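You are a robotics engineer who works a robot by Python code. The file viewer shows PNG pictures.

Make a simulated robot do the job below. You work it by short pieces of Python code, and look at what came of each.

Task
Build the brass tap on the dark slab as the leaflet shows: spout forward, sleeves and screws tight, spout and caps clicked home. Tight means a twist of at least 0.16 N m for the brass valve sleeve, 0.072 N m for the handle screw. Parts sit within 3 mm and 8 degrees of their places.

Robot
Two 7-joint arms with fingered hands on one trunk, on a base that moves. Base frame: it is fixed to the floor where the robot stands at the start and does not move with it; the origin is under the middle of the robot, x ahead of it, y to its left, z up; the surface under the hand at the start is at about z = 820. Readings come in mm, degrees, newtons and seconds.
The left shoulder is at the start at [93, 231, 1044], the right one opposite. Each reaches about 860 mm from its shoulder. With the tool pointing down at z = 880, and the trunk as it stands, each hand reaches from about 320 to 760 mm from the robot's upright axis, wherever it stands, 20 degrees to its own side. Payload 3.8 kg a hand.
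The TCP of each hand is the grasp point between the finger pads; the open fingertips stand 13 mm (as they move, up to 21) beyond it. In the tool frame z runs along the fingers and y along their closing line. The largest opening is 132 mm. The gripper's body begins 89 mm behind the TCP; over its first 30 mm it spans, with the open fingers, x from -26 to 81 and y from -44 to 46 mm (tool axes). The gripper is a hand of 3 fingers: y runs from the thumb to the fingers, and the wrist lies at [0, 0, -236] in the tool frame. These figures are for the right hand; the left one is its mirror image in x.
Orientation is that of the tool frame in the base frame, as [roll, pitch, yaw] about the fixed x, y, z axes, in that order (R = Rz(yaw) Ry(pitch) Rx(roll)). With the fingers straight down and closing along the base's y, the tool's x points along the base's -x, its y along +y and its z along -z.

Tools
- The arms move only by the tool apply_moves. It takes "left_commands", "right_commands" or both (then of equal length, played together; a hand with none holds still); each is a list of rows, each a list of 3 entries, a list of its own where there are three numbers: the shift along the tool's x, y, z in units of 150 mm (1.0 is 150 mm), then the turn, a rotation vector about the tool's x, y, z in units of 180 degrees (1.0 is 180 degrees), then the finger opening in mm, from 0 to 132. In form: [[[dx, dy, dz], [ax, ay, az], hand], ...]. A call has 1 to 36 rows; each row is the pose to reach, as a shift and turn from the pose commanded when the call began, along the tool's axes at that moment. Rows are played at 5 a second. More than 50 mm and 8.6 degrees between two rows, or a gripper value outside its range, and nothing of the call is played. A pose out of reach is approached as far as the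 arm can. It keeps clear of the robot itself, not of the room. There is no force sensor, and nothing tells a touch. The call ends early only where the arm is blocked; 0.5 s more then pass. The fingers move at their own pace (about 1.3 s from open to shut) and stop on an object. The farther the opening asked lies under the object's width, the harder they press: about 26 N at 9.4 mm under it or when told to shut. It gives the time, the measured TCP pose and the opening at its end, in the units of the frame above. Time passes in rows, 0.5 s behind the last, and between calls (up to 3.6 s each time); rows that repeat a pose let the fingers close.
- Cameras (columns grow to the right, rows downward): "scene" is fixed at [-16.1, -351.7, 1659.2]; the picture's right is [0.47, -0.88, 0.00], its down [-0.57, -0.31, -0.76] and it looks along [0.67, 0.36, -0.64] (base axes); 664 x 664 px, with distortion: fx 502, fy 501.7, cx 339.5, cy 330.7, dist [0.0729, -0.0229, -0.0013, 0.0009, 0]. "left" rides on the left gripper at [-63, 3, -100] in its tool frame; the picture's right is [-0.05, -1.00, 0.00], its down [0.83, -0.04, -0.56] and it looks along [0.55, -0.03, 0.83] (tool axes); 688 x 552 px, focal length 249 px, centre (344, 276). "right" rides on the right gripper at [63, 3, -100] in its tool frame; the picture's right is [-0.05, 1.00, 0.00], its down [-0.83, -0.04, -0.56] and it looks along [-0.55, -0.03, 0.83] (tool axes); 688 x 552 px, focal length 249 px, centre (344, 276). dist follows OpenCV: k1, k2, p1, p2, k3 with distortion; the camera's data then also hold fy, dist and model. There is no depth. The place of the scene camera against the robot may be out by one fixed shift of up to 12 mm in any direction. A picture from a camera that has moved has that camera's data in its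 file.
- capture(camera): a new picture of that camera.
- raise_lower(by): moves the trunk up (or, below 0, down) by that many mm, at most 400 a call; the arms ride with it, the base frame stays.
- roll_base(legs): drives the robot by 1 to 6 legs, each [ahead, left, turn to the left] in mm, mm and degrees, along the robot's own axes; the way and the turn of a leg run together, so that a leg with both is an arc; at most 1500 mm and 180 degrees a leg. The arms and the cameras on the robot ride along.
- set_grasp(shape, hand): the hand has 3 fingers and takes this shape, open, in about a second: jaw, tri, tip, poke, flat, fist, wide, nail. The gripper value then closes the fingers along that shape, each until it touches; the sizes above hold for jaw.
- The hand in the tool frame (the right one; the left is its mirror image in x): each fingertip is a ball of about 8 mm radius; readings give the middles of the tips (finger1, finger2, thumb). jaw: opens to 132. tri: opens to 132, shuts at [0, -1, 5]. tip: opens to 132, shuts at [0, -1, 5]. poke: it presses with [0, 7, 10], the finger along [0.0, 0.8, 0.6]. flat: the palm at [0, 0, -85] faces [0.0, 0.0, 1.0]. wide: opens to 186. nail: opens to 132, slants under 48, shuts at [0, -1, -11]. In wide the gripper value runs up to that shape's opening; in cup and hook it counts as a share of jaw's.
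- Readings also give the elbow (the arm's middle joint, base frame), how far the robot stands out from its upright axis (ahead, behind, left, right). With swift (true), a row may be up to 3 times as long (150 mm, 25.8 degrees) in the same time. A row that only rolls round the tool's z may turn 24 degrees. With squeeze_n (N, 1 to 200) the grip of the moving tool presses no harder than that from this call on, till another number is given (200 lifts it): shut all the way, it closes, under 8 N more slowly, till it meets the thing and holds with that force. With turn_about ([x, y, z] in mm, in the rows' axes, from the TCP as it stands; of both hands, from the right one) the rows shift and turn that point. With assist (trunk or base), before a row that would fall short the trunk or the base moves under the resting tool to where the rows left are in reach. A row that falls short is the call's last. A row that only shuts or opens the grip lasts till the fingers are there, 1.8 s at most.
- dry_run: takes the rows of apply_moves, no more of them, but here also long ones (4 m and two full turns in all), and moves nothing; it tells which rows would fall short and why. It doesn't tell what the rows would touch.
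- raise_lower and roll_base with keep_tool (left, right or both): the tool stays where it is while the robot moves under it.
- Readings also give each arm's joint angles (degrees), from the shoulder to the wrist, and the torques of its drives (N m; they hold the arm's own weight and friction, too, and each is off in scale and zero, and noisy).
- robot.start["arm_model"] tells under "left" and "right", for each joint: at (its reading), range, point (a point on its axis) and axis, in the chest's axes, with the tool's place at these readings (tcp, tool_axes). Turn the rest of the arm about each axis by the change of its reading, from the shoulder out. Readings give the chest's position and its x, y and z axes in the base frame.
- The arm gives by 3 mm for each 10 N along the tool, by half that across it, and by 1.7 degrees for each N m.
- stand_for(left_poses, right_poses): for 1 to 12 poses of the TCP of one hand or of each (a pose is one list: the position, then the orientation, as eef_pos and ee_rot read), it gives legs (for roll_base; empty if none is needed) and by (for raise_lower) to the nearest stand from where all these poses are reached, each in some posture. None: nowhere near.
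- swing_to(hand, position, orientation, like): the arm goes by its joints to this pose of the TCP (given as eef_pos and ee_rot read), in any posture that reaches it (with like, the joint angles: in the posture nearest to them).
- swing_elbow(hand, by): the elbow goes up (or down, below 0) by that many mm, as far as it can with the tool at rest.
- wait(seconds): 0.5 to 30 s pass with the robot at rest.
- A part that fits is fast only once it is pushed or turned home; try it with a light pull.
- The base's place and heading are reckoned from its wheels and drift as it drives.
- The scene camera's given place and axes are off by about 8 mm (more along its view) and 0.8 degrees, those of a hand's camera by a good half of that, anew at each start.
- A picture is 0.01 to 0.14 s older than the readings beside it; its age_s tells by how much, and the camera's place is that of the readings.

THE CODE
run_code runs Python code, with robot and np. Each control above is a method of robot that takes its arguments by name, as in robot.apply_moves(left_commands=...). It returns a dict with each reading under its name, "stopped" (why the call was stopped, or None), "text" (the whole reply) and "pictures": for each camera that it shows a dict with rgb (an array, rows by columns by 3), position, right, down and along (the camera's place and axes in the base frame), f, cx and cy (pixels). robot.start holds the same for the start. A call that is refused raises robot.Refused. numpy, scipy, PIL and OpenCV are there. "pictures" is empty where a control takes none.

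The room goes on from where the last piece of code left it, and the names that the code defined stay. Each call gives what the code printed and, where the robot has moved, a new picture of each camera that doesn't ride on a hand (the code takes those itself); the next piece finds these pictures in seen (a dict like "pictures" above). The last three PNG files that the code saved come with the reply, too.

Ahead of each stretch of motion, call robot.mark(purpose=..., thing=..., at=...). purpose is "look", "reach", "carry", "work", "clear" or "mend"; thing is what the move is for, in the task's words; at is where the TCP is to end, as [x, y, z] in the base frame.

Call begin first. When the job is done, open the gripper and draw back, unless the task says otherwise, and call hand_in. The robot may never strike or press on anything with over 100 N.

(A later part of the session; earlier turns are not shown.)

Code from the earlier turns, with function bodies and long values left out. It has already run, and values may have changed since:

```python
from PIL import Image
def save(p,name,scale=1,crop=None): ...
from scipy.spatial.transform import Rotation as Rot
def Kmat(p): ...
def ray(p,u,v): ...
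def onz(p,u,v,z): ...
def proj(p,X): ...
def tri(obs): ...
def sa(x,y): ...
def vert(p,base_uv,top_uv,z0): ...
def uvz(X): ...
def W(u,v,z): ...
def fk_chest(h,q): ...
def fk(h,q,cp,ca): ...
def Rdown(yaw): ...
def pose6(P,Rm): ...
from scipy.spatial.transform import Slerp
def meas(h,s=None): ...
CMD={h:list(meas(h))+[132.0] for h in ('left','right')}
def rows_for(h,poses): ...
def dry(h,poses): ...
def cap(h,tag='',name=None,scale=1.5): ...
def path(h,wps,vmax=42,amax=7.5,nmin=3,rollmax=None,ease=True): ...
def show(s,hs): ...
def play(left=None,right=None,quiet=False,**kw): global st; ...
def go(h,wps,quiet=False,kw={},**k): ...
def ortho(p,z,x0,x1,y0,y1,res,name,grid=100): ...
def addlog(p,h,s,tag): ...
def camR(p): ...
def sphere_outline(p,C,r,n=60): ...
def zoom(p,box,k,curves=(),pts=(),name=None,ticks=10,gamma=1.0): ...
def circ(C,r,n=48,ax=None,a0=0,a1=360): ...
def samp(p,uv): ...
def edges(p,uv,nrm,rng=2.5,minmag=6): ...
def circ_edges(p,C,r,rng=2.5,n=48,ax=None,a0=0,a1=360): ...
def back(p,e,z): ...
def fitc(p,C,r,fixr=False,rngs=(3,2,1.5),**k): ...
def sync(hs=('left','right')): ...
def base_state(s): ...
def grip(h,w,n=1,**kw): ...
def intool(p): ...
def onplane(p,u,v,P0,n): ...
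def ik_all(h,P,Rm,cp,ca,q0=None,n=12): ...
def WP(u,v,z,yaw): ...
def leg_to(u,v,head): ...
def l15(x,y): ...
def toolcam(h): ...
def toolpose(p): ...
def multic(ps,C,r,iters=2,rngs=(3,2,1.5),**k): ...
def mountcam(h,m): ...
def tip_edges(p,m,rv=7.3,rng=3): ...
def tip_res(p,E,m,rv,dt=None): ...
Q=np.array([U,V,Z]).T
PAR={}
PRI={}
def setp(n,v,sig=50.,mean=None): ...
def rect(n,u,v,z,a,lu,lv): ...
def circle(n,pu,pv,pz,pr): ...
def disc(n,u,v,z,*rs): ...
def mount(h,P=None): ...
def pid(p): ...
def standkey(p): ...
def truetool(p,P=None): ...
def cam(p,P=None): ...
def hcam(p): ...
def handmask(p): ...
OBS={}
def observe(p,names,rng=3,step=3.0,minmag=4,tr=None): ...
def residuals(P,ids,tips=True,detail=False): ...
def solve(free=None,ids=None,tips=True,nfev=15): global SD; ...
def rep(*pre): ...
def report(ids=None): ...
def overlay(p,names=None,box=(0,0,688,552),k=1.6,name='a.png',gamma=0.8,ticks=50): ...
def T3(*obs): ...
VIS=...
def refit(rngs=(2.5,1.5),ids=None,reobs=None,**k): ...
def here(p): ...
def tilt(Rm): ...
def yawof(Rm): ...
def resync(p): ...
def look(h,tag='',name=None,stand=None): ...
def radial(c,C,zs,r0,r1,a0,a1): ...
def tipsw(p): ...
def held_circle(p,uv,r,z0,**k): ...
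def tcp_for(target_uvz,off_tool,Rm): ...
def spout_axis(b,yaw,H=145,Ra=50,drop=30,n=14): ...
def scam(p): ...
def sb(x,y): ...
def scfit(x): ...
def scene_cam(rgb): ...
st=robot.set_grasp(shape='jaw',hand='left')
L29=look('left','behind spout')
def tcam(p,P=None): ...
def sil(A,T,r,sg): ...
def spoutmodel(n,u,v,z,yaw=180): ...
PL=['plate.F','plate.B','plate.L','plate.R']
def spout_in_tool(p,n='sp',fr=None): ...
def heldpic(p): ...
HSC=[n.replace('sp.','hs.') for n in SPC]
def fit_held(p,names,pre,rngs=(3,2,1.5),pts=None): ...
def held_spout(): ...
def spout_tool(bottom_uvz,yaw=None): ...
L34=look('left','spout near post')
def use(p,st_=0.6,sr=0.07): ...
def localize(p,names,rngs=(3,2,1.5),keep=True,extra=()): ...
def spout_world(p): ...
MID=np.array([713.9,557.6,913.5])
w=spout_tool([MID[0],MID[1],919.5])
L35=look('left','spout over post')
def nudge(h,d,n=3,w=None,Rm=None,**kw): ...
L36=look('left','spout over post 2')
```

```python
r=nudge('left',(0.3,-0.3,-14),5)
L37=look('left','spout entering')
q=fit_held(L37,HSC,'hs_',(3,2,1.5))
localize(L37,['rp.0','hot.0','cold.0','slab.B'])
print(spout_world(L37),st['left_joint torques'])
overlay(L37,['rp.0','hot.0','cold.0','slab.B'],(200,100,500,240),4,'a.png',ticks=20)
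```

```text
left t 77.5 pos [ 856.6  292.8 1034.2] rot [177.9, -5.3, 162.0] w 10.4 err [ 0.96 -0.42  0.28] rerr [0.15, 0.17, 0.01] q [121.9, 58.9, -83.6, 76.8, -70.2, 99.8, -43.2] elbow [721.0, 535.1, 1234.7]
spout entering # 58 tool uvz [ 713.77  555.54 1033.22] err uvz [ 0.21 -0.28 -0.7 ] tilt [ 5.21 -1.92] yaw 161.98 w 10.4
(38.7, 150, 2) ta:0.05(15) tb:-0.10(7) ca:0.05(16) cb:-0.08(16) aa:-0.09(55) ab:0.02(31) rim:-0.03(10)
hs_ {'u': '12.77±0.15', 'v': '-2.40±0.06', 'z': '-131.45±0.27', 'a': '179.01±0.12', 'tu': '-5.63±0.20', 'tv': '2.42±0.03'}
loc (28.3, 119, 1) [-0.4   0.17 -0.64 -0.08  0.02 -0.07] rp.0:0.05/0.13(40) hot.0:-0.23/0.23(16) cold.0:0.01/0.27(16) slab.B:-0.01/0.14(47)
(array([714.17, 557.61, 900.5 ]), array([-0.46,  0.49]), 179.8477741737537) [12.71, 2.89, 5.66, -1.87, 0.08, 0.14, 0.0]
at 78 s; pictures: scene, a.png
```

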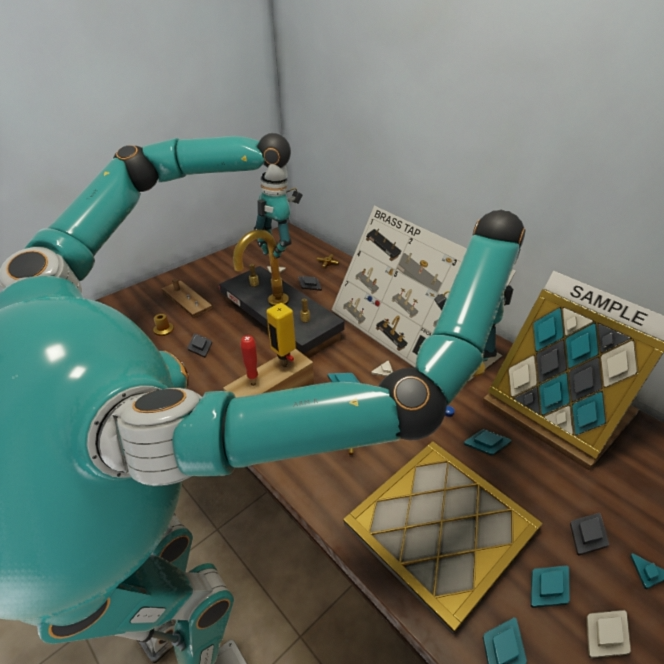

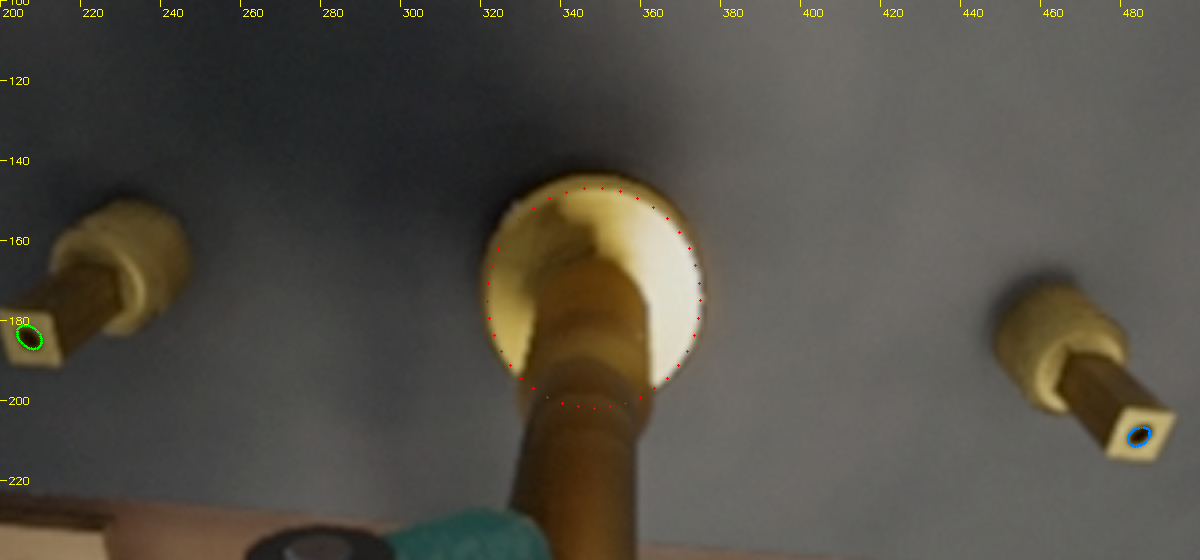

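```python
robot.mark(purpose='work',thing='spout',at=[float(x) for x in W(714,555.5,1020)])
r=nudge('left',(0.4,-0.6,-18),8)
L38=look('left','spout pressed')
q=fit_held(L38,HSC,'hs_',(3,2,1.5))
localize(L38,['rp.0','hot.0','cold.0','slab.B'])
print(spout_world(L38),st['left_joint torques'],L38['tips'])
overlay(L38,['rp.0','hot.0','cold.0','slab.B'],(200,100,500,240),4,'a.png',ticks=20)
zoom(cap('scene'),(215,205,325,325),8,name='b.png')
```

```text
left t 79.3 pos [ 856.9  290.9 1021.8] rot [178.0, -4.9, 162.0] w 10.7 err [ 1.07 -1.62  5.88] rerr [-0.07, -0.18, 0.02] q [120.7, 58.8, -83.7, 77.7, -70.9, 98.3, -42.7] elbow [725.1, 535.1, 1229.7]
spout pressed # 60 tool uvz [ 715.28  554.45 1021.2 ] err uvz [ 1.31 -0.77  5.28] tilt [ 5.04 -1.91] yaw 161.99 w 10.7
(49.1, 154, 1) ta:0.04(14) tb:-0.04(7) ca:0.01(16) cb:0.09(14) aa:0.06(54) ab:0.08(35) rim:-0.03(14)
hs_ {'u': '11.36±0.17', 'v': '-1.21±0.07', 'z': '-130.71±0.28', 'a': '179.11±0.10', 'tu': '-5.24±0.19', 'tv': '1.92±0.03'}
loc (38.4, 120, 0) [-0.89 -0.12 -1.43 -0.1   0.04 -0.05] rp.0:0.06/0.10(41) hot.0:-0.13/0.16(16) cold.0:0.02/0.26(16) slab.B:-0.01/0.17(47)
(array([714.32, 557.13, 888.59]), array([-0.23,  0.04]), 179.95655669864286) [8.91, 1.89, 3.61, -0.59, 0.39, 0.29, 0.1] [[-12.6  13.3   4.6]
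 [ 12.7  15.7   4.6]
 [  0.5 -12.    4.5]]
at 79 s; pictures: scene, a.png, b.png
```

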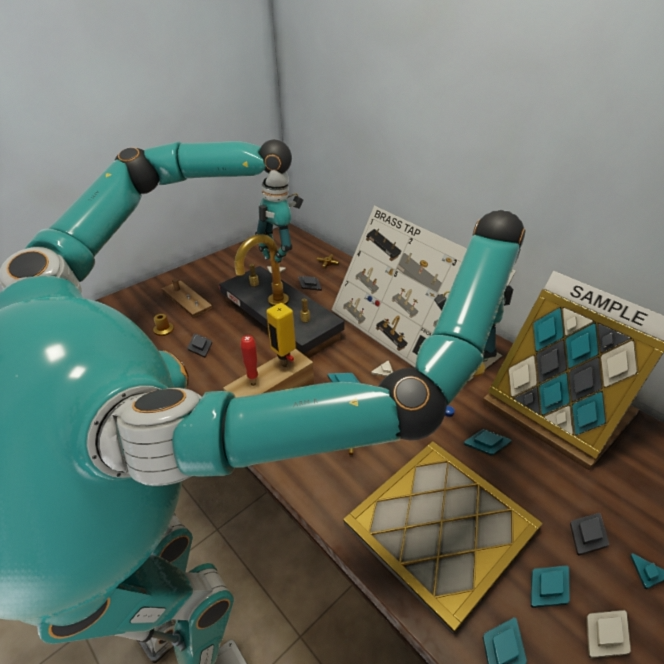

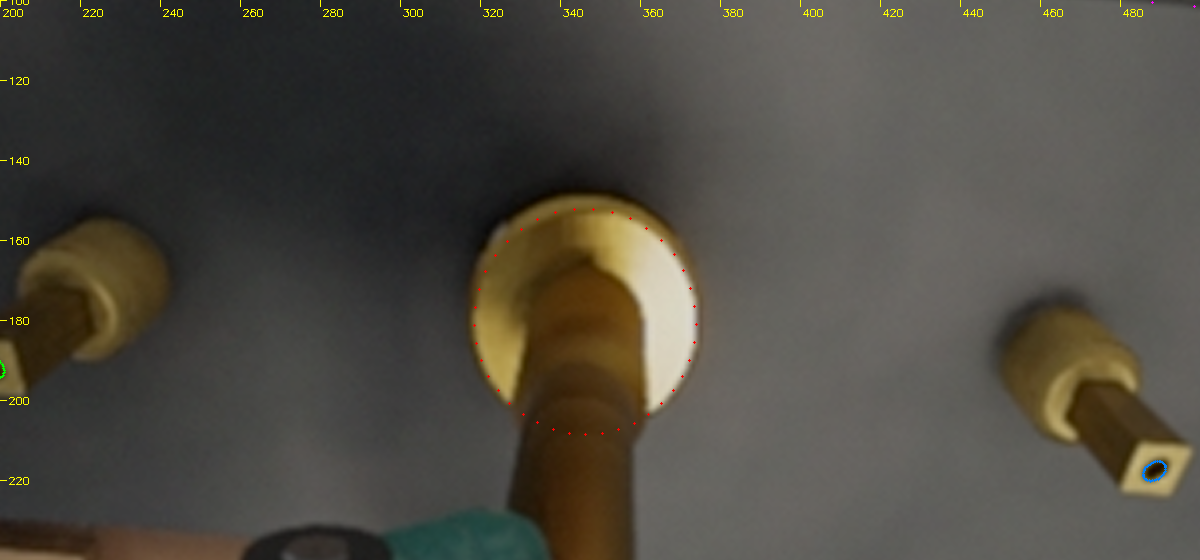

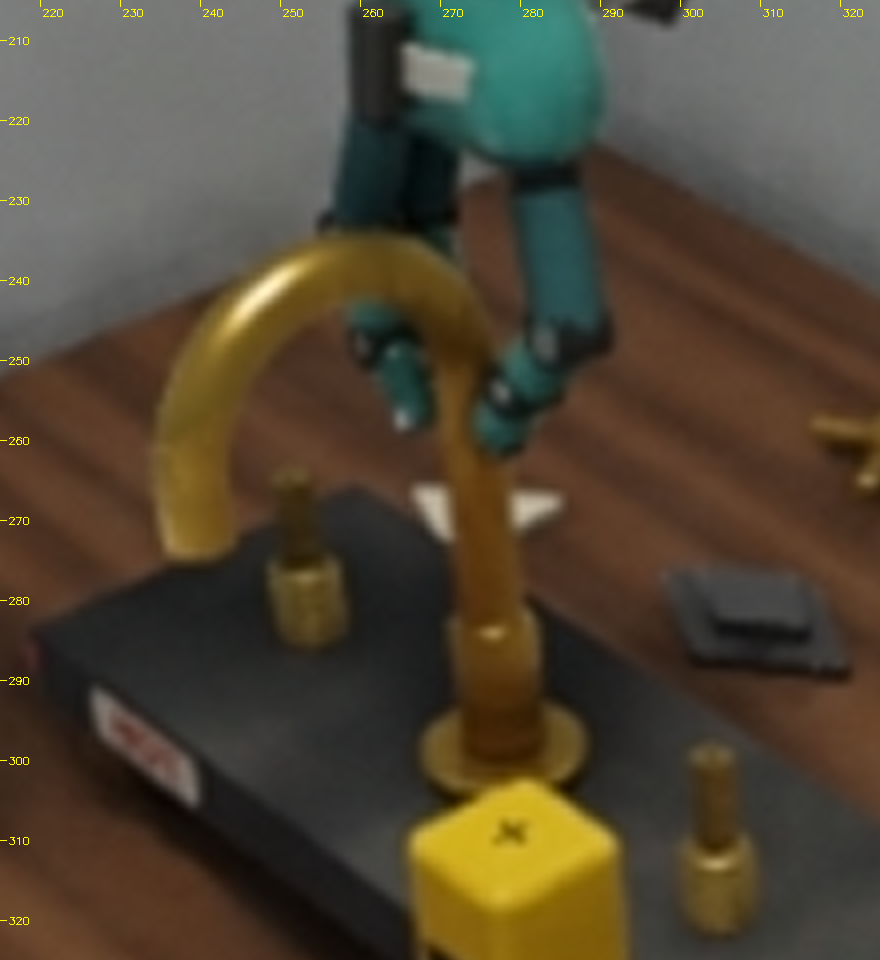

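```python
r=nudge('left',(0,0,8.6),4)
L39=look('left','spout pull test')
q=fit_held(L39,HSC,'hs_',(3,2,1.5))
localize(L39,['rp.0','hot.0','cold.0','slab.B'],keep=False)
print(spout_world(L39),st['left_joint torques'],L39['tips'])
Image.fromarray(np.hstack([zoom(p,(310,140,385,215),8) for p in (L38,L39)])).save('a.png')
```

```text
left t 80.2 pos [ 856.2  290.8 1022.7] rot [178.0, -5.5, 162.0] w 10.4 err [ 0.37 -1.72 -1.82] rerr [0.12, 0.39, 0.02] q [120.8, 58.7, -83.6, 77.4, -70.7, 98.7, -42.9] elbow [721.5, 535.0, 1228.1]
spout pull test # 62 tool uvz [ 714.11  553.75 1021.43] err uvz [ 0.15 -1.47 -3.09] tilt [ 5.38 -1.87] yaw 161.89 w 10.4
(48.7, 149, 1) ta:-0.01(16) tb:-0.09(7) ca:0.00(16) cb:0.18(14) aa:0.04(49) ab:0.14(32) rim:-0.05(15)
hs_ {'u': '12.18±0.18', 'v': '-1.26±0.07', 'z': '-130.75±0.39', 'a': '179.05±0.11', 'tu': '-5.66±0.21', 'tv': '1.86±0.03'}
loc (31.2, 120, 0) [ 0.45  0.31 -1.   -0.08 -0.   -0.03] rp.0:0.06/0.15(41) hot.0:-0.31/0.31(16) cold.0:0.05/0.20(16) slab.B:0.00/0.18(47)
(array([714.4 , 557.23, 889.15]), array([-0.34, -0.02]), 179.81278106927152) [15.49, 4.71, 7.02, -1.96, 0.14, 0.87, 0.02] [[-12.6  13.3   4.6]
 [ 12.7  15.7   4.6]
 [ -0.7 -14.    4. ]]
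at 80 s; pictures: scene, a.png
```

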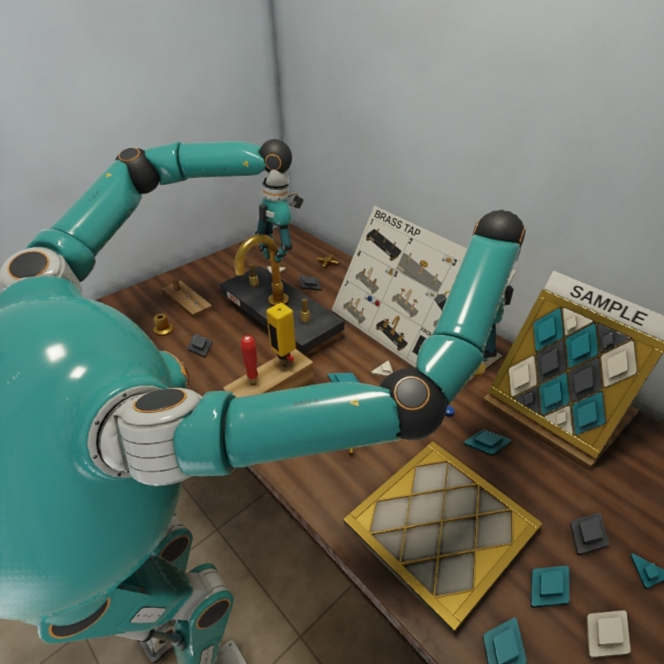

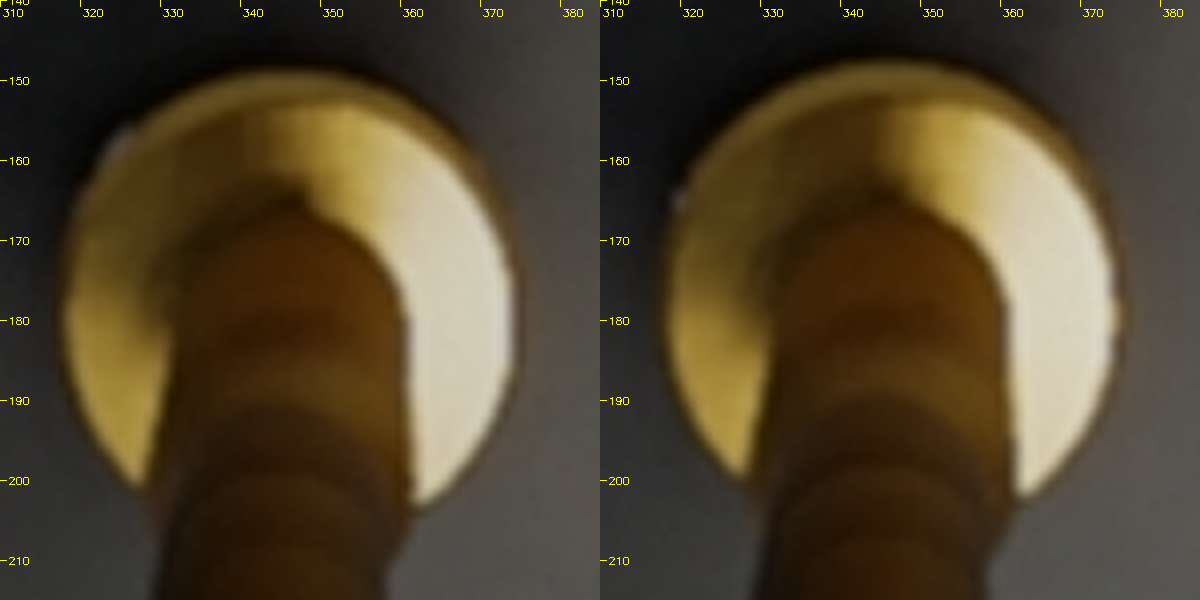

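```python
def jac(h,s=None):
    s=s or st;T,Rt,pts,axs=fk(h,s[h+'_joint angles'],np.array(s['chest position']),s['chest axes'])
    return np.array([np.r_[np.cross(a,(T-p)/1000),a] for p,a in zip(pts,axs)])
Jl=jac('left');print(Jl[:,2])
free=np.array([12.71,2.89,5.66,-1.87,0.08,0.14,0.0])
for nm,t in (('press',[8.91,1.89,3.61,-0.59,0.39,0.29,0.1]),('pull',[15.49,4.71,7.02,-1.96,0.14,0.87,0.02])):
    d=np.array(t)-free;F=np.linalg.lstsq(Jl[:,:3],d,rcond=None)[0];print(nm,F,d-Jl[:,:3]@F,'z only',d@Jl[:,2]/(Jl[:,2]@Jl[:,2]))
```

```text
[ 0.48  0.13  0.28 -0.08  0.01  0.02 -0.  ]
press [-2.45  0.86 -7.23] [-0.06  0.12  0.11  0.17 -0.05 -0.12  0.1 ] z only -7.829080820910198
pull [-1.59  2.87  6.91] [-0.01  0.15  0.03  0.25 -0.07 -0.19  0.02] z only 5.89461694218221
at 80 s; pictures: none, as the robot has not moved
```

```python
r=nudge('left',(0,0,2.5),2)
L40=look('left','spout pull test 2')
q=fit_held(L40,HSC,'hs_',(3,2,1.5))
localize(L40,['rp.0','hot.0','cold.0','slab.B'],keep=False)
print(spout_world(L40),st['left_joint torques'],(np.array(st['left_joint torques'])-free)@Jl[:,2]/(Jl[:,2]@Jl[:,2]))
```

```text
left t 81.1 pos [ 857.3  293.  1028. ] rot [178.0, -5.1, 162.0] w 10.3 err [1.47 0.48 0.98] rerr [-0.01, 0.01, 0.02] q [121.2, 58.8, -83.4, 77.1, -70.6, 99.3, -43.1] elbow [721.8, 531.8, 1234.4]
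spout pull test 2 # 64 tool uvz [ 714.28  554.96 1027.52] err uvz [ 0.31 -0.25  0.5 ] tilt [ 5.29 -1.82] yaw 162.05 w 10.3
(39.3, 151, 2) ta:-0.09(15) tb:0.01(8) ca:-0.01(16) cb:0.07(16) aa:0.10(53) ab:0.04(28) rim:-0.13(15)
hs_ {'u': '12.98±0.14', 'v': '-1.99±0.06', 'z': '-130.01±0.24', 'a': '179.30±0.11', 'tu': '-6.12±0.12', 'tv': '2.25±0.03'}
loc (29.9, 114, 1) [-0.33  0.57  0.05 -0.07  0.01 -0.09] rp.0:0.03/0.14(38) hot.0:-0.36/0.36(16) cold.0:0.00/0.39(16) slab.B:-0.03/0.11(44)
(array([714.78, 557.6 , 896.92]), array([-0.88,  0.4 ]), 180.1783379431024) [13.07, 2.49, 5.45, -1.58, 0.08, 0.2, 0.05] 0.12407431289299366
at 81 s; pictures: scene
```

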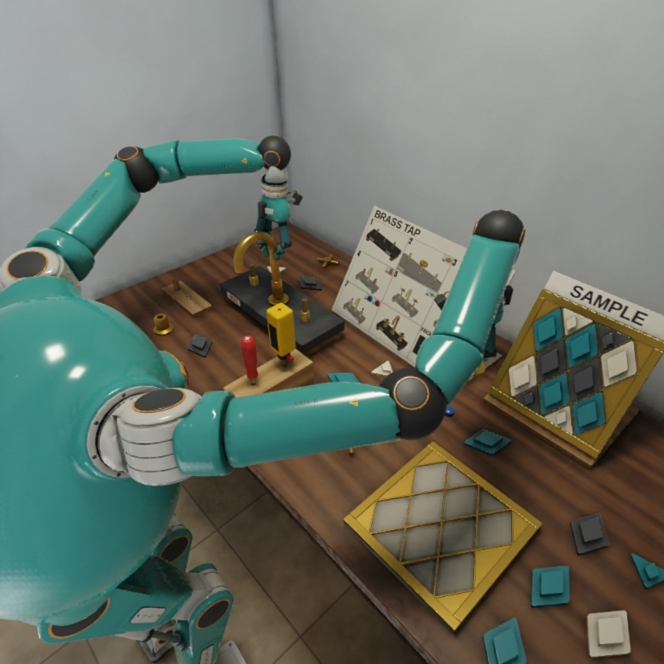

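```python
robot.mark(purpose='mend',thing='spout',at=[float(x) for x in W(714,555.5,1020)])
r=nudge('left',(-0.2,0,20),5)
L41=look('left','spout clear')
q=fit_held(L41,HSC,'hs_',(3,2,1.5))
localize(L41,['rp.0','hot.0','cold.0','slab.B'],keep=False)
print(spout_world(L41),st['left_joint torques'])
```

```text
left t 82.4 pos [ 857.5  291.8 1048.2] rot [178.0, -5.1, 162.0] w 10.3 err [ 1.86 -0.79  1.18] rerr [-0.01, 0.01, 0.02] q [122.9, 58.4, -82.7, 75.1, -70.0, 101.7, -43.7] elbow [719.7, 528.5, 1242.2]
spout clear # 66 tool uvz [ 715.76  555.43 1048.41] err uvz [2.   0.22 1.39] tilt [ 5.37 -1.92] yaw 162.0 w 10.3
(41.8, 157, 4) ta:0.03(15) tb:-0.05(8) ca:-0.02(16) cb:-0.15(16) aa:-0.17(57) ab:0.03(32) rim:0.11(13)
hs_ {'u': '12.88±0.17', 'v': '-1.85±0.06', 'z': '-130.75±0.20', 'a': '178.86±0.11', 'tu': '-5.84±0.18', 'tv': '2.14±0.03'}
loc (38.5, 115, 1) [-1.06 -0.37 -1.1  -0.09  0.02 -0.05] rp.0:0.14/0.19(38) hot.0:-0.30/0.30(16) cold.0:-0.09/0.37(16) slab.B:-0.04/0.13(45)
(array([715.53, 557.28, 915.94]), array([-0.51,  0.22]), 179.72126825216563) [13.16, 2.02, 5.69, -1.86, 0.12, 0.26, -0.02]
at 82 s; pictures: scene
```

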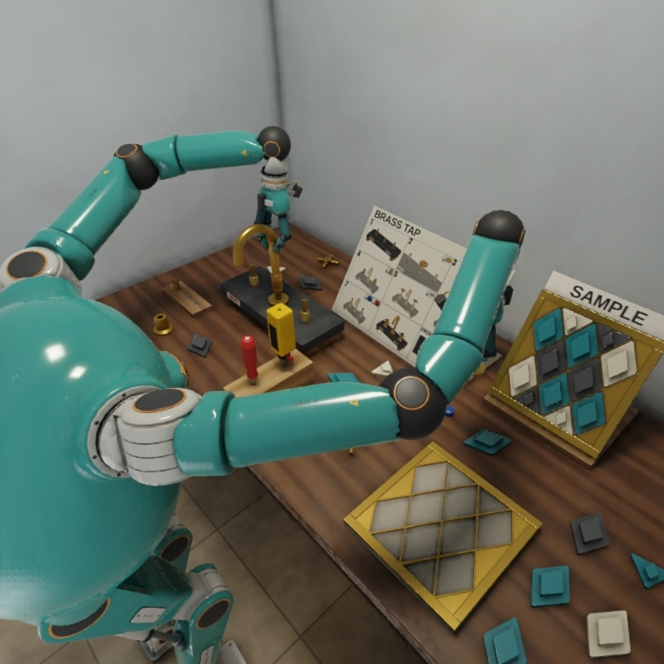

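```python
def fz(h,free_):
    J=jac(h);return float((np.array(st[h+'_joint torques'])-free_)@J[:,2]/(J[:,2]@J[:,2]))
free=np.array([13.0,2.4,5.6,-1.8,0.1,0.2,0.0])
P,Rm,w=CMD['left']
pp=[(P+W(-1.2,0.2,-1),Rm,0),(P+W(-1.2,0.2,-3),Rm,0)]+[(P+W(-1.0,0,-z),Rm,0) for z in (6,10,14,18,22,25,27)]
r=play(left=pp)
L42=look('left','spout down again')
q=fit_held(L42,HSC,'hs_',(3,2,1.5));localize(L42,['rp.0','hot.0','cold.0','slab.B'],keep=False)
print(spout_world(L42),fz('left',free))
if spout_world(L42)[0][2]<898:
    r=nudge('left',(0,0,-12),5)
    L43=look('left','spout pressed again')
    q=fit_held(L43,HSC,'hs_',(3,2,1.5));localize(L43,['rp.0','hot.0','cold.0','slab.B'],keep=False)
    print(spout_world(L43),fz('left',free),L43['tips'])
    Image.fromarray(np.hstack([zoom(p,(310,140,385,215),6) for p in (L38,L42,L43)])).save('a.png')
```

```text
left t 84.4 pos [ 856.2  291.8 1022.7] rot [178.0, -5.1, 162.0] w 10.3 err [ 1.51 -1.11  2.68] rerr [-0.01, 0.01, 0.02] q [122.6, 59.4, -85.1, 78.1, -69.7, 98.2, -42.7] elbow [722.0, 532.8, 1232.8]
spout down again # 68 tool uvz [ 712.43  553.41 1022.52] err uvz [-0.33 -1.81  2.5 ] tilt [ 5.22 -1.91] yaw 162.14 w 10.3
(50.8, 145, 2) ta:-0.03(15) tb:-0.02(7) ca:-0.08(16) cb:0.15(13) aa:0.09(50) ab:-0.10(30) rim:-0.17(14)
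hs_ {'u': '13.06±0.19', 'v': '-1.79±0.07', 'z': '-130.82±0.37', 'a': '179.11±0.11', 'tu': '-5.90±0.21', 'tv': '2.13±0.03'}
loc (44.1, 120, 1) [ 0.85  1.01 -1.2  -0.07 -0.01 -0.14] rp.0:0.09/0.15(42) hot.0:-0.27/0.37(16) cold.0:0.01/0.37(16) slab.B:0.00/0.09(46)
(array([714.13, 557.32, 889.87]), array([-0.75,  0.18]), 180.01815051263975) -1.5068676858651584
left t 85.9 pos [ 857.2  290.4 1020.4] rot [178.0, -4.8, 162.0] w 13.0 err [ 2.51 -2.51 12.38] rerr [-0.1, -0.28, 0.02] q [122.1, 59.3, -84.9, 78.2, -70.3, 97.6, -42.7] elbow [723.1, 535.3, 1229.6]
spout pressed again # 70 tool uvz [ 714.47  553.15 1018.37] err uvz [ 1.71 -2.07 10.34] tilt [ 4.76 -1.86] yaw 161.93 w 13.0
(34.5, 144, 2) ta:0.04(15) tb:-0.06(6) ca:-0.01(16) cb:0.12(14) aa:0.01(54) ab:0.04(29) rim:-0.01(10)
hs_ {'u': '10.67±0.16', 'v': '-0.27±0.06', 'z': '-129.20±0.26', 'a': '179.09±0.10', 'tu': '-4.97±0.18', 'tv': '1.81±0.03'}
loc (32.0, 119, 1) [ 0.01  0.1   0.08 -0.09 -0.01 -0.02] rp.0:0.06/0.11(41) hot.0:-0.37/0.37(16) cold.0:0.02/0.37(16) slab.B:-0.06/0.17(46)
(array([714.45, 557.17, 888.87]), array([-0.27, -0.05]), 179.90861977994643) -17.99086070827868 [[-12.2  13.3   4.4]
 [ 12.7  15.7   4.6]
 [  0.2 -12.3   3.2]]
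at 86 s; pictures: scene, a.png
```

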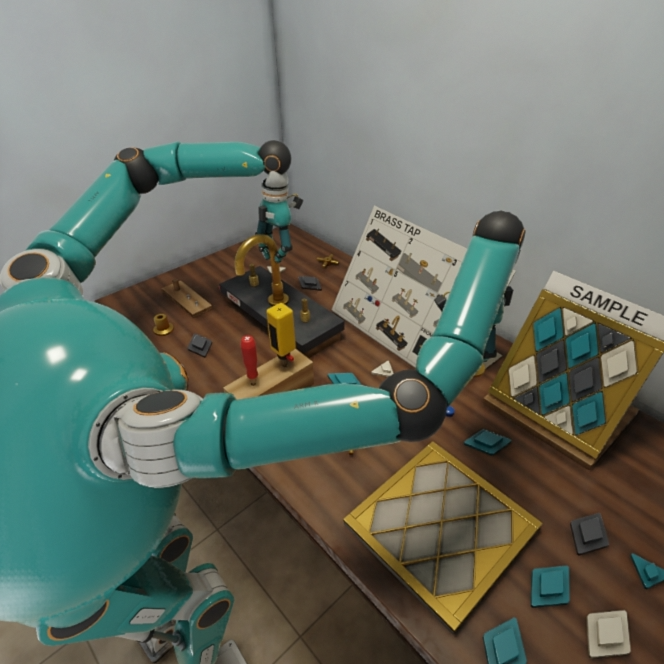

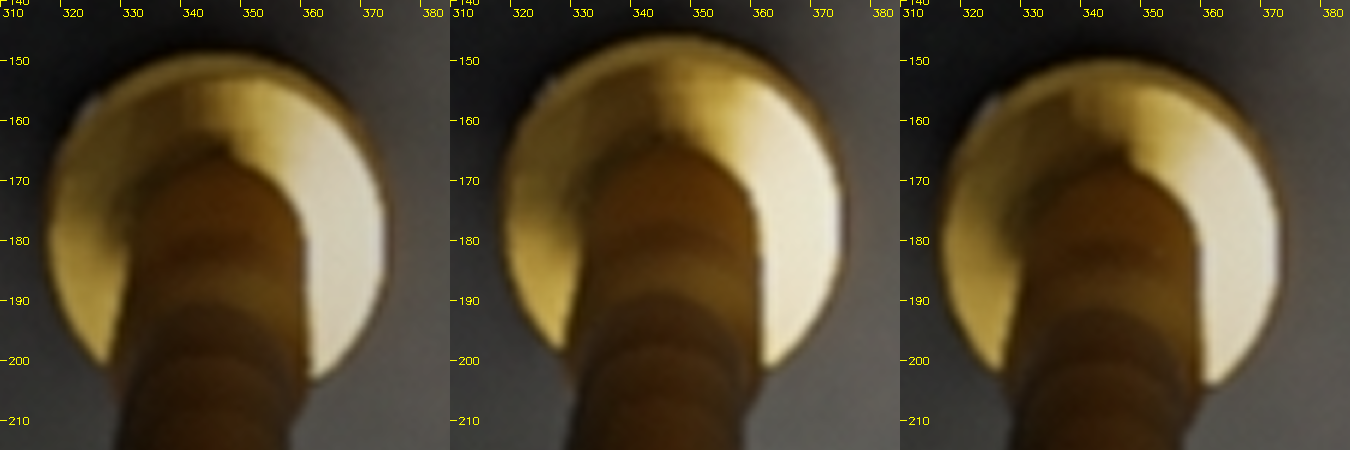

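```python
robot.mark(purpose='work',thing='spout',at=[float(x) for x in W(714,555.5,1020)])
r=nudge('left',(0,0,18.0),6)
L44=look('left','spout pull test 3')
q=fit_held(L44,HSC,'hs_',(3,2,1.5));localize(L44,['rp.0','hot.0','cold.0','slab.B'],keep=False)
print(spout_world(L44),fz('left',free),L44['tips'])
```

```text
left t 87.3 pos [ 856.1  290.7 1021.5] rot [178.0, -5.5, 161.9] w 12.0 err [ 1.41 -2.21 -4.52] rerr [0.12, 0.39, -0.08] q [122.4, 59.2, -84.7, 77.9, -69.8, 98.5, -42.8] elbow [723.9, 532.9, 1233.4]
spout pull test 3 # 72 tool uvz [ 713.67  554.76 1021.92] err uvz [ 0.9  -0.46 -4.1 ] tilt [ 5.45 -1.93] yaw 161.93 w 12.0
(58.6, 155, 3) ta:-0.05(15) tb:-0.03(7) ca:0.02(16) cb:0.18(16) aa:0.13(55) ab:-0.04(31) rim:-0.08(15)
hs_ {'u': '12.37±0.18', 'v': '-0.77±0.07', 'z': '-129.92±0.28', 'a': '179.25±0.11', 'tu': '-5.71±0.20', 'tv': '1.88±0.03'}
loc (64.4, 102, 2) [ 0.67 -0.19  0.83  0.06 -0.02  0.09] rp.0:-0.40/0.62(18) hot.0:-0.11/0.35(14) cold.0:0.15/0.19(16) slab.B:0.01/0.24(54)
(array([714.33, 558.72, 892.3 ]), array([-0.28, -0.19]), 180.16008604578295) 7.989550771518635 [[-12.2  13.3   4.4]
 [ 12.7  15.7   4.6]
 [  0.2 -12.3   4.1]]
at 87 s; pictures: scene
```

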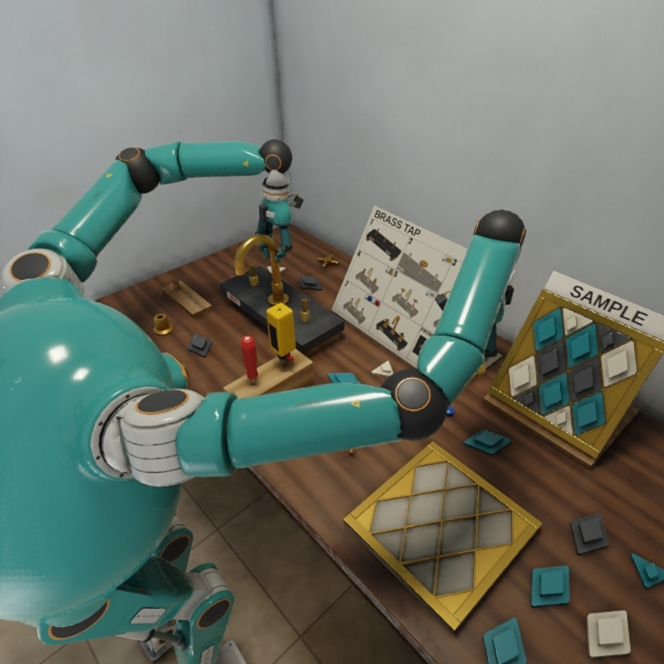

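```python
L45=look('left','spout pull test 3b')
q=fit_held(L45,HSC,'hs_',(3,2,1.5));localize(L45,['rp.0','hot.0','cold.0','slab.B'],keep=False)
print(spout_world(L45),L44['age_s'],L45['age_s'])
Image.fromarray(np.vstack([overlay(p,['rp.0','hot.0','cold.0','slab.B'],(180,90,520,240),3.5,None,ticks=20) for p in (L44,L45)])).save('a.png')
```

```text
spout pull test 3b # 74 tool uvz [ 713.67  554.76 1021.92] err uvz [ 0.9  -0.46 -4.1 ] tilt [ 5.45 -1.93] yaw 161.93 w 12.0
(49.7, 149, 1) ta:-0.02(15) tb:-0.04(7) ca:-0.00(16) cb:0.16(13) aa:0.06(54) ab:-0.03(30) rim:-0.08(14)
hs_ {'u': '12.27±0.18', 'v': '-0.79±0.07', 'z': '-131.15±0.32', 'a': '179.13±0.11', 'tu': '-5.41±0.20', 'tv': '1.87±0.03'}
loc (53.7, 93, 2) [ 0.79 -0.22  0.82  0.05 -0.02  0.02] rp.0:-0.40/0.79(21) hot.0:-0.15/0.39(14) cold.0:0.14/0.17(16) slab.B:0.02/0.08(42)
(array([714.26, 558.75, 891.07]), array([ 0.02, -0.2 ]), 179.97129945103123) 0.026 0.026
at 87 s; pictures: a.png
```

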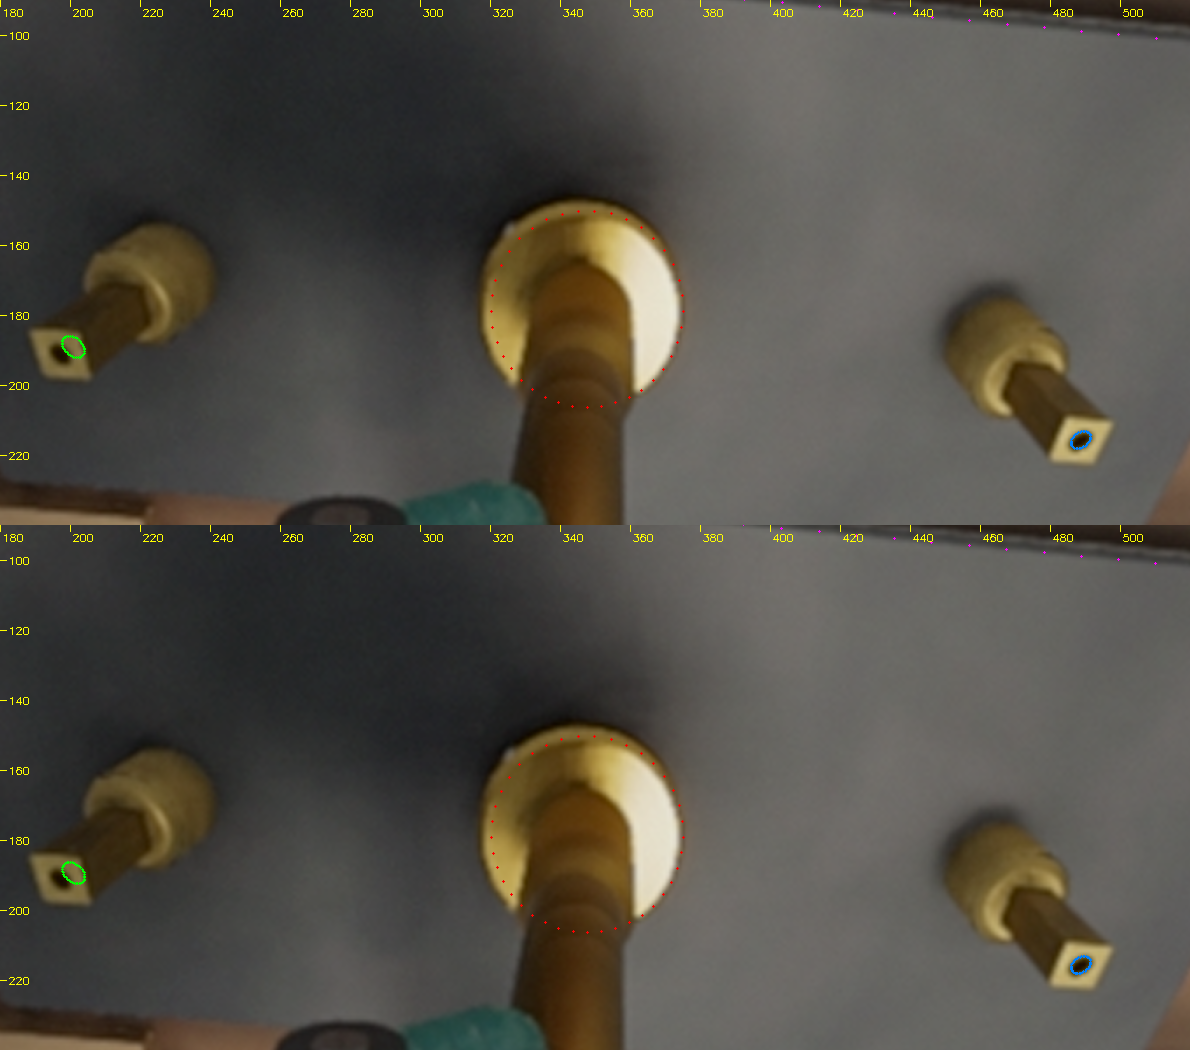

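```python
r=nudge('left',(0,0,-24.5),7)
L46=look('left','spout last press');print(fz('left',free),L46['tips'])
q=fit_held(L46,HSC,'hs_',(4,3,2,1.5));localize(L46,['rp.0','hot.0','cold.0','slab.B'],keep=False)
print(spout_world(L46))
Image.fromarray(np.hstack([zoom(p,(310,140,385,215),6) for p in (L43,L46)])).save('a.png')
```

```text
left t 88.9 pos [ 856.2  288.9 1020.6] rot [177.9, -4.6, 161.9] w 14.1 err [ 1.51 -4.01 19.08] rerr [-0.07, -0.5, -0.09] q [121.7, 59.2, -84.4, 78.3, -70.8, 97.6, -42.5] elbow [723.2, 531.9, 1227.7]
spout last press # 76 tool uvz [ 714.71  553.11 1019.63] err uvz [ 1.94 -2.11 18.1 ] tilt [ 4.49 -1.86] yaw 161.99 w 14.1
-25.939884081543397 [[-11.7  15.3   3. ]
 [ 12.9  16.3   5.6]
 [  0.3 -11.1   3. ]]
(55.7, 150, 3) ta:0.02(14) tb:0.00(7) ca:-0.02(16) cb:0.06(13) aa:-0.09(54) ab:0.04(32) rim:-0.03(14)
hs_ {'u': '10.00±0.19', 'v': '0.12±0.06', 'z': '-128.75±0.27', 'a': '178.88±0.11', 'tu': '-4.45±0.19', 'tv': '1.79±0.03'}
loc (38.8, 121, 1) [-0.36 -0.   -1.7  -0.1   0.02 -0.07] rp.0:0.07/0.12(41) hot.0:-0.36/0.36(16) cold.0:-0.01/0.34(16) slab.B:0.00/0.12(48)
(array([714.3 , 557.23, 888.86]), array([-0.  , -0.04]), 179.71986482761406)
at 89 s; pictures: scene, a.png
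```

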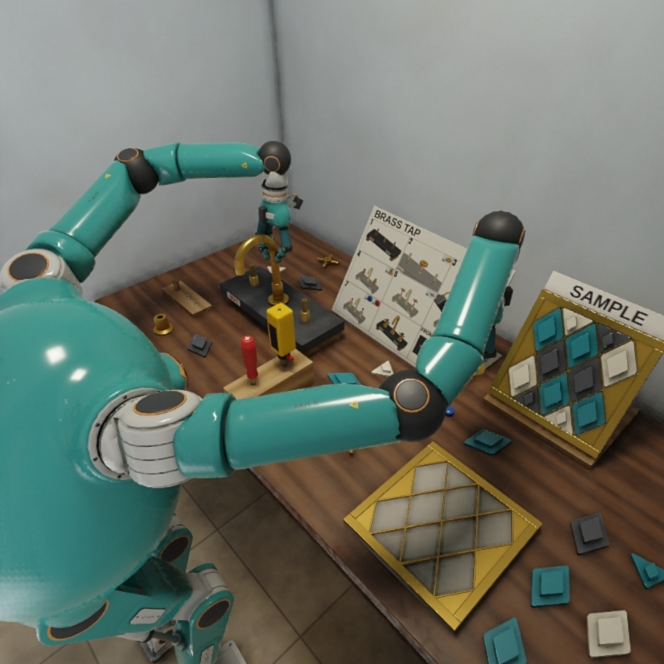

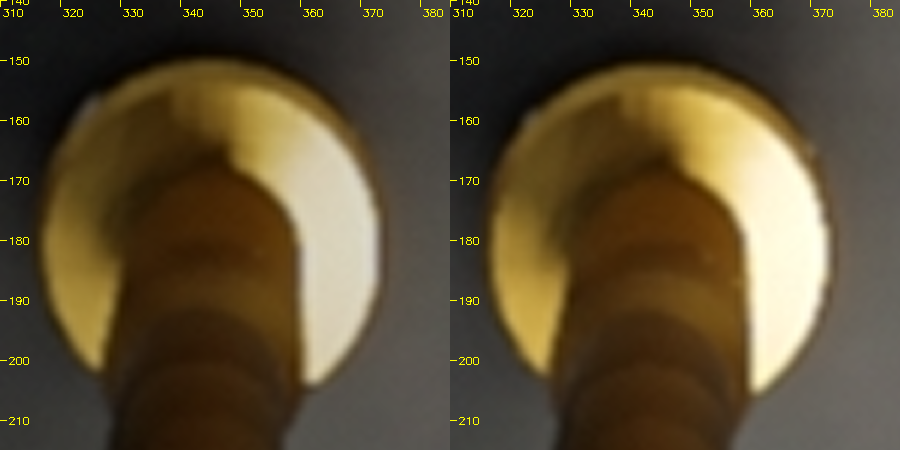

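```python
def cont(h,pre,wps,**k):
    sv=list(CMD[h]);CMD[h]=list(pre[-1]);out=list(pre)+path(h,wps,**k);CMD[h]=sv;return out
robot.mark(purpose='clear',thing='spout',at=[float(x) for x in W(745,560,1060)])
P,Rm,_=CMD['left'];P1=P+[0,0,15]
pre=[(P+[0,0,7],Rm,0),(P+[0,0,13],Rm,0),(P1,Rm,45),(P1,Rm,52),(P1,Rm,52)]
r=play(left=cont('left',pre,[(W(738,555,1040),Rdown(162),56),(W(756,566,1062),Rdown(163),58)],vmax=18))
robot.mark(purpose='carry',thing='brass valve sleeve (cold side), while the left hand reaches for the other sleeve',at=[float(x) for x in W(713,448,985)])
Rp=cap('right','before move');Rp['stand']='SA';resync(Rp)
pl=path('left',[(W(735,660,1070),Rdown(180),60),(W(560,720,1000),Rdown(215),60),(W(470,728,930),Rdown(235),58)],vmax=32)
pr=path('right',[(W(700,130,1025),Rdown(175),0),(W(700,300,1005),Rdown(215),0)],vmax=26,amax=6)
print(len(pl),len(pr))
r=play(left=pl,right=pr)
print(uvz(st['left_elbow']),uvz(st['right_elbow']))
L47=look('left','near sleeve1');R10=look('right','way to cold')
overlay(L47,['sl1.0','sl1.1','edge.0']+PL,name='l.png');overlay(R10,['slab.F','slab.B','slab.R','slab.L','cold.0','hot.0','rp.0','block.F','block.B','block.L','block.R'],name='r.png')
```

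```text
left t 92.0 pos [ 898.1  289.8 1063.3] rot [-179.8, 0.0, 162.7] w 57.4 err [-0.98  0.77  1.3 ] rerr [-0.19, 0.06, -0.3] q [125.4, 57.7, -84.4, 67.6, -71.6, 98.7, -49.4] elbow [719.2, 523.8, 1249.2]
15 15
left t 95.5 pos [681.5 534.5 933.8] rot [-179.9, 0.1, -124.7] w 57.6 err [ 0.09 -0.82  3.8 ] rerr [0.02, -0.14, 0.3] q [110.1, 117.9, -89.9, 139.7, -78.5, 78.7, 29.2] elbow [527.9, 785.3, 1224.8]
right t 95.5 pos [ 759.4   54.3 1004.3] rot [-180.0, 0.1, -145.0] w 22.4 err [-0.13 -1.46 -0.7 ] rerr [0.06, -0.08, -0.0] q [111.6, 42.4, -64.0, 79.8, 94.5, -102.2, -82.2] elbow [526.6, -122.9, 1174.3]
[ 243.47  914.38 1224.8 ] [ 537.92   55.24 1174.3 ]
near sleeve1 # 79 tool uvz [469.87 727.84 932.44] err uvz [-0.13 -0.16  2.44] tilt [-0.1  -0.13] yaw 235.25 w 57.6
way to cold # 80 tool uvz [ 700.1   299.07 1003.15] err uvz [ 0.1  -0.93 -1.85] tilt [-0.02 -0.04] yaw 215.05 w 22.4
at 95 s; pictures: scene, l.png, r.png
```

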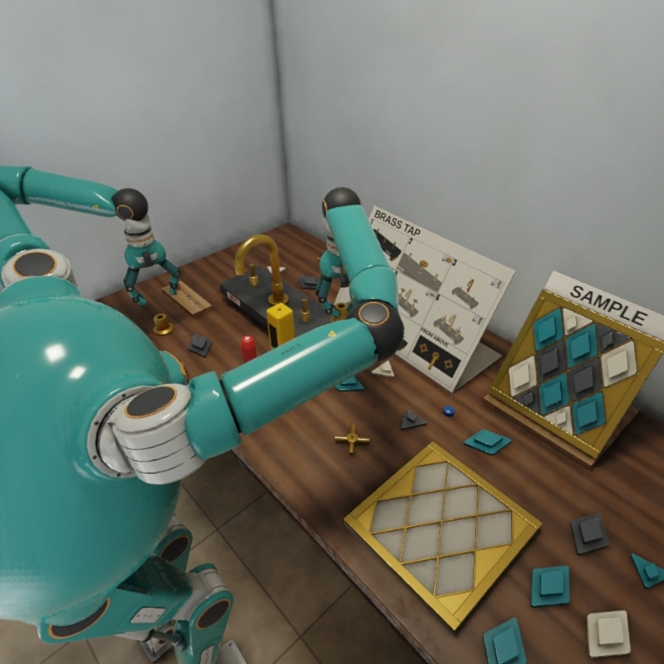

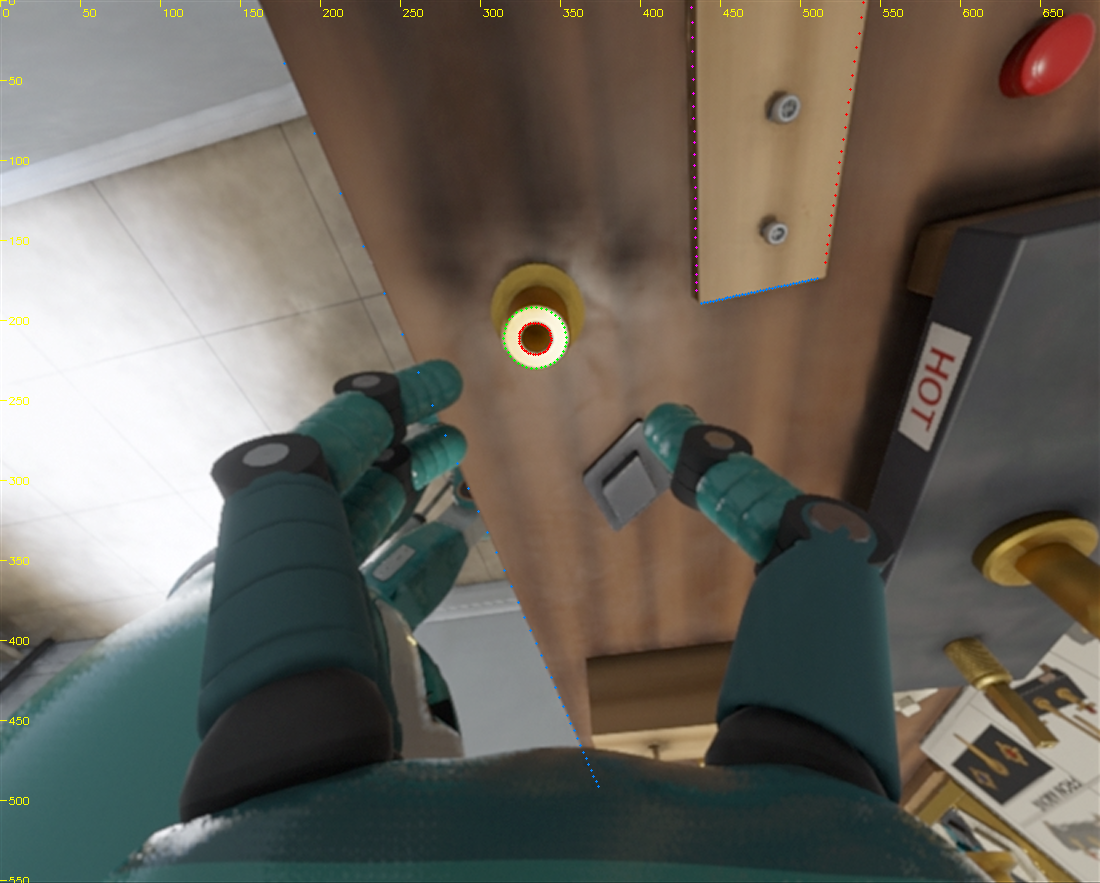

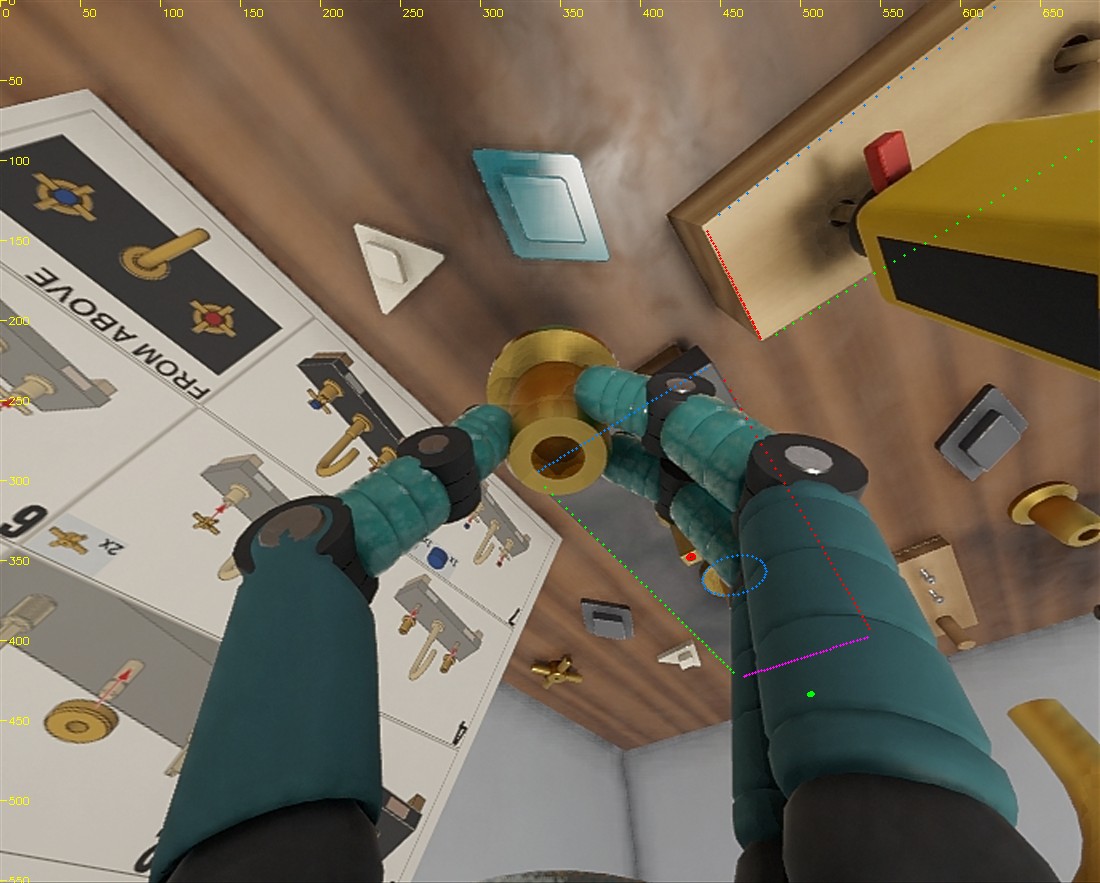

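```python
localize(L47,['sl1.0','sl1.1','edge.0','plate.F','plate.B','plate.R'])
resync(L47)
pl=path('left',[(W(463.4,734.4,885),Rdown(245),52)],vmax=12)
pr=path('right',[(W(712,385,993),Rdown(251),0)],vmax=22,amax=7)
r=play(left=pl,right=pr)
L48=look('left','above sleeve1');R11=look('right','near cold')
overlay(R11,['slab.F','slab.B','slab.R','slab.L','cold.0','hot.0','rp.0','block.F','block.B','block.L','block.R'],name='r.png')
Image.fromarray(np.hstack([zoom(L47,(470,45,510,85),10),zoom(L47,(465,125,505,165),10)])).save('a.png')
```

```text
loc (29.9, 198, 0) [-0.8  -0.01 -0.64 -0.04  0.03  0.1 ] sl1.0:-0.27/0.27(20) sl1.1:0.05/0.12(40) edge.0:0.01/0.21(41) plate.F:0.24/0.24(39) plate.B:-0.09/0.09(34) plate.R:0.12/0.13(24)
left t 97.1 pos [677.7 544.8 885.9] rot [179.9, 0.1, -115.5] w 53.6 err [0.45 1.28 0.9 ] rerr [0.13, 0.05, -0.5] q [103.1, 117.4, -94.5, 140.5, -86.4, 70.4, 38.7] elbow [530.1, 784.6, 1222.9]
right t 97.1 pos [799.1 131.1 992.1] rot [-179.8, 0.1, -109.1] w 22.4 err [ 0.55 -1.12 -0.9 ] rerr [0.03, -0.22, -0.1] q [114.8, 27.4, -64.8, 64.8, 90.7, -101.2, -118.2] elbow [560.8, -43.0, 1170.2]
above sleeve1 # 81 tool uvz [462.35 735.99 884.86] err uvz [-1.05  1.59 -0.14] tilt [ 0.07 -0.04] yaw 244.61 w 53.6
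near cold # 82 tool uvz [711.67 386.06 994.02] err uvz [-0.33  1.06  1.02] tilt [-0.22 -0.1 ] yaw 250.96 w 22.4
at 97 s; pictures: scene, r.png, a.png
```

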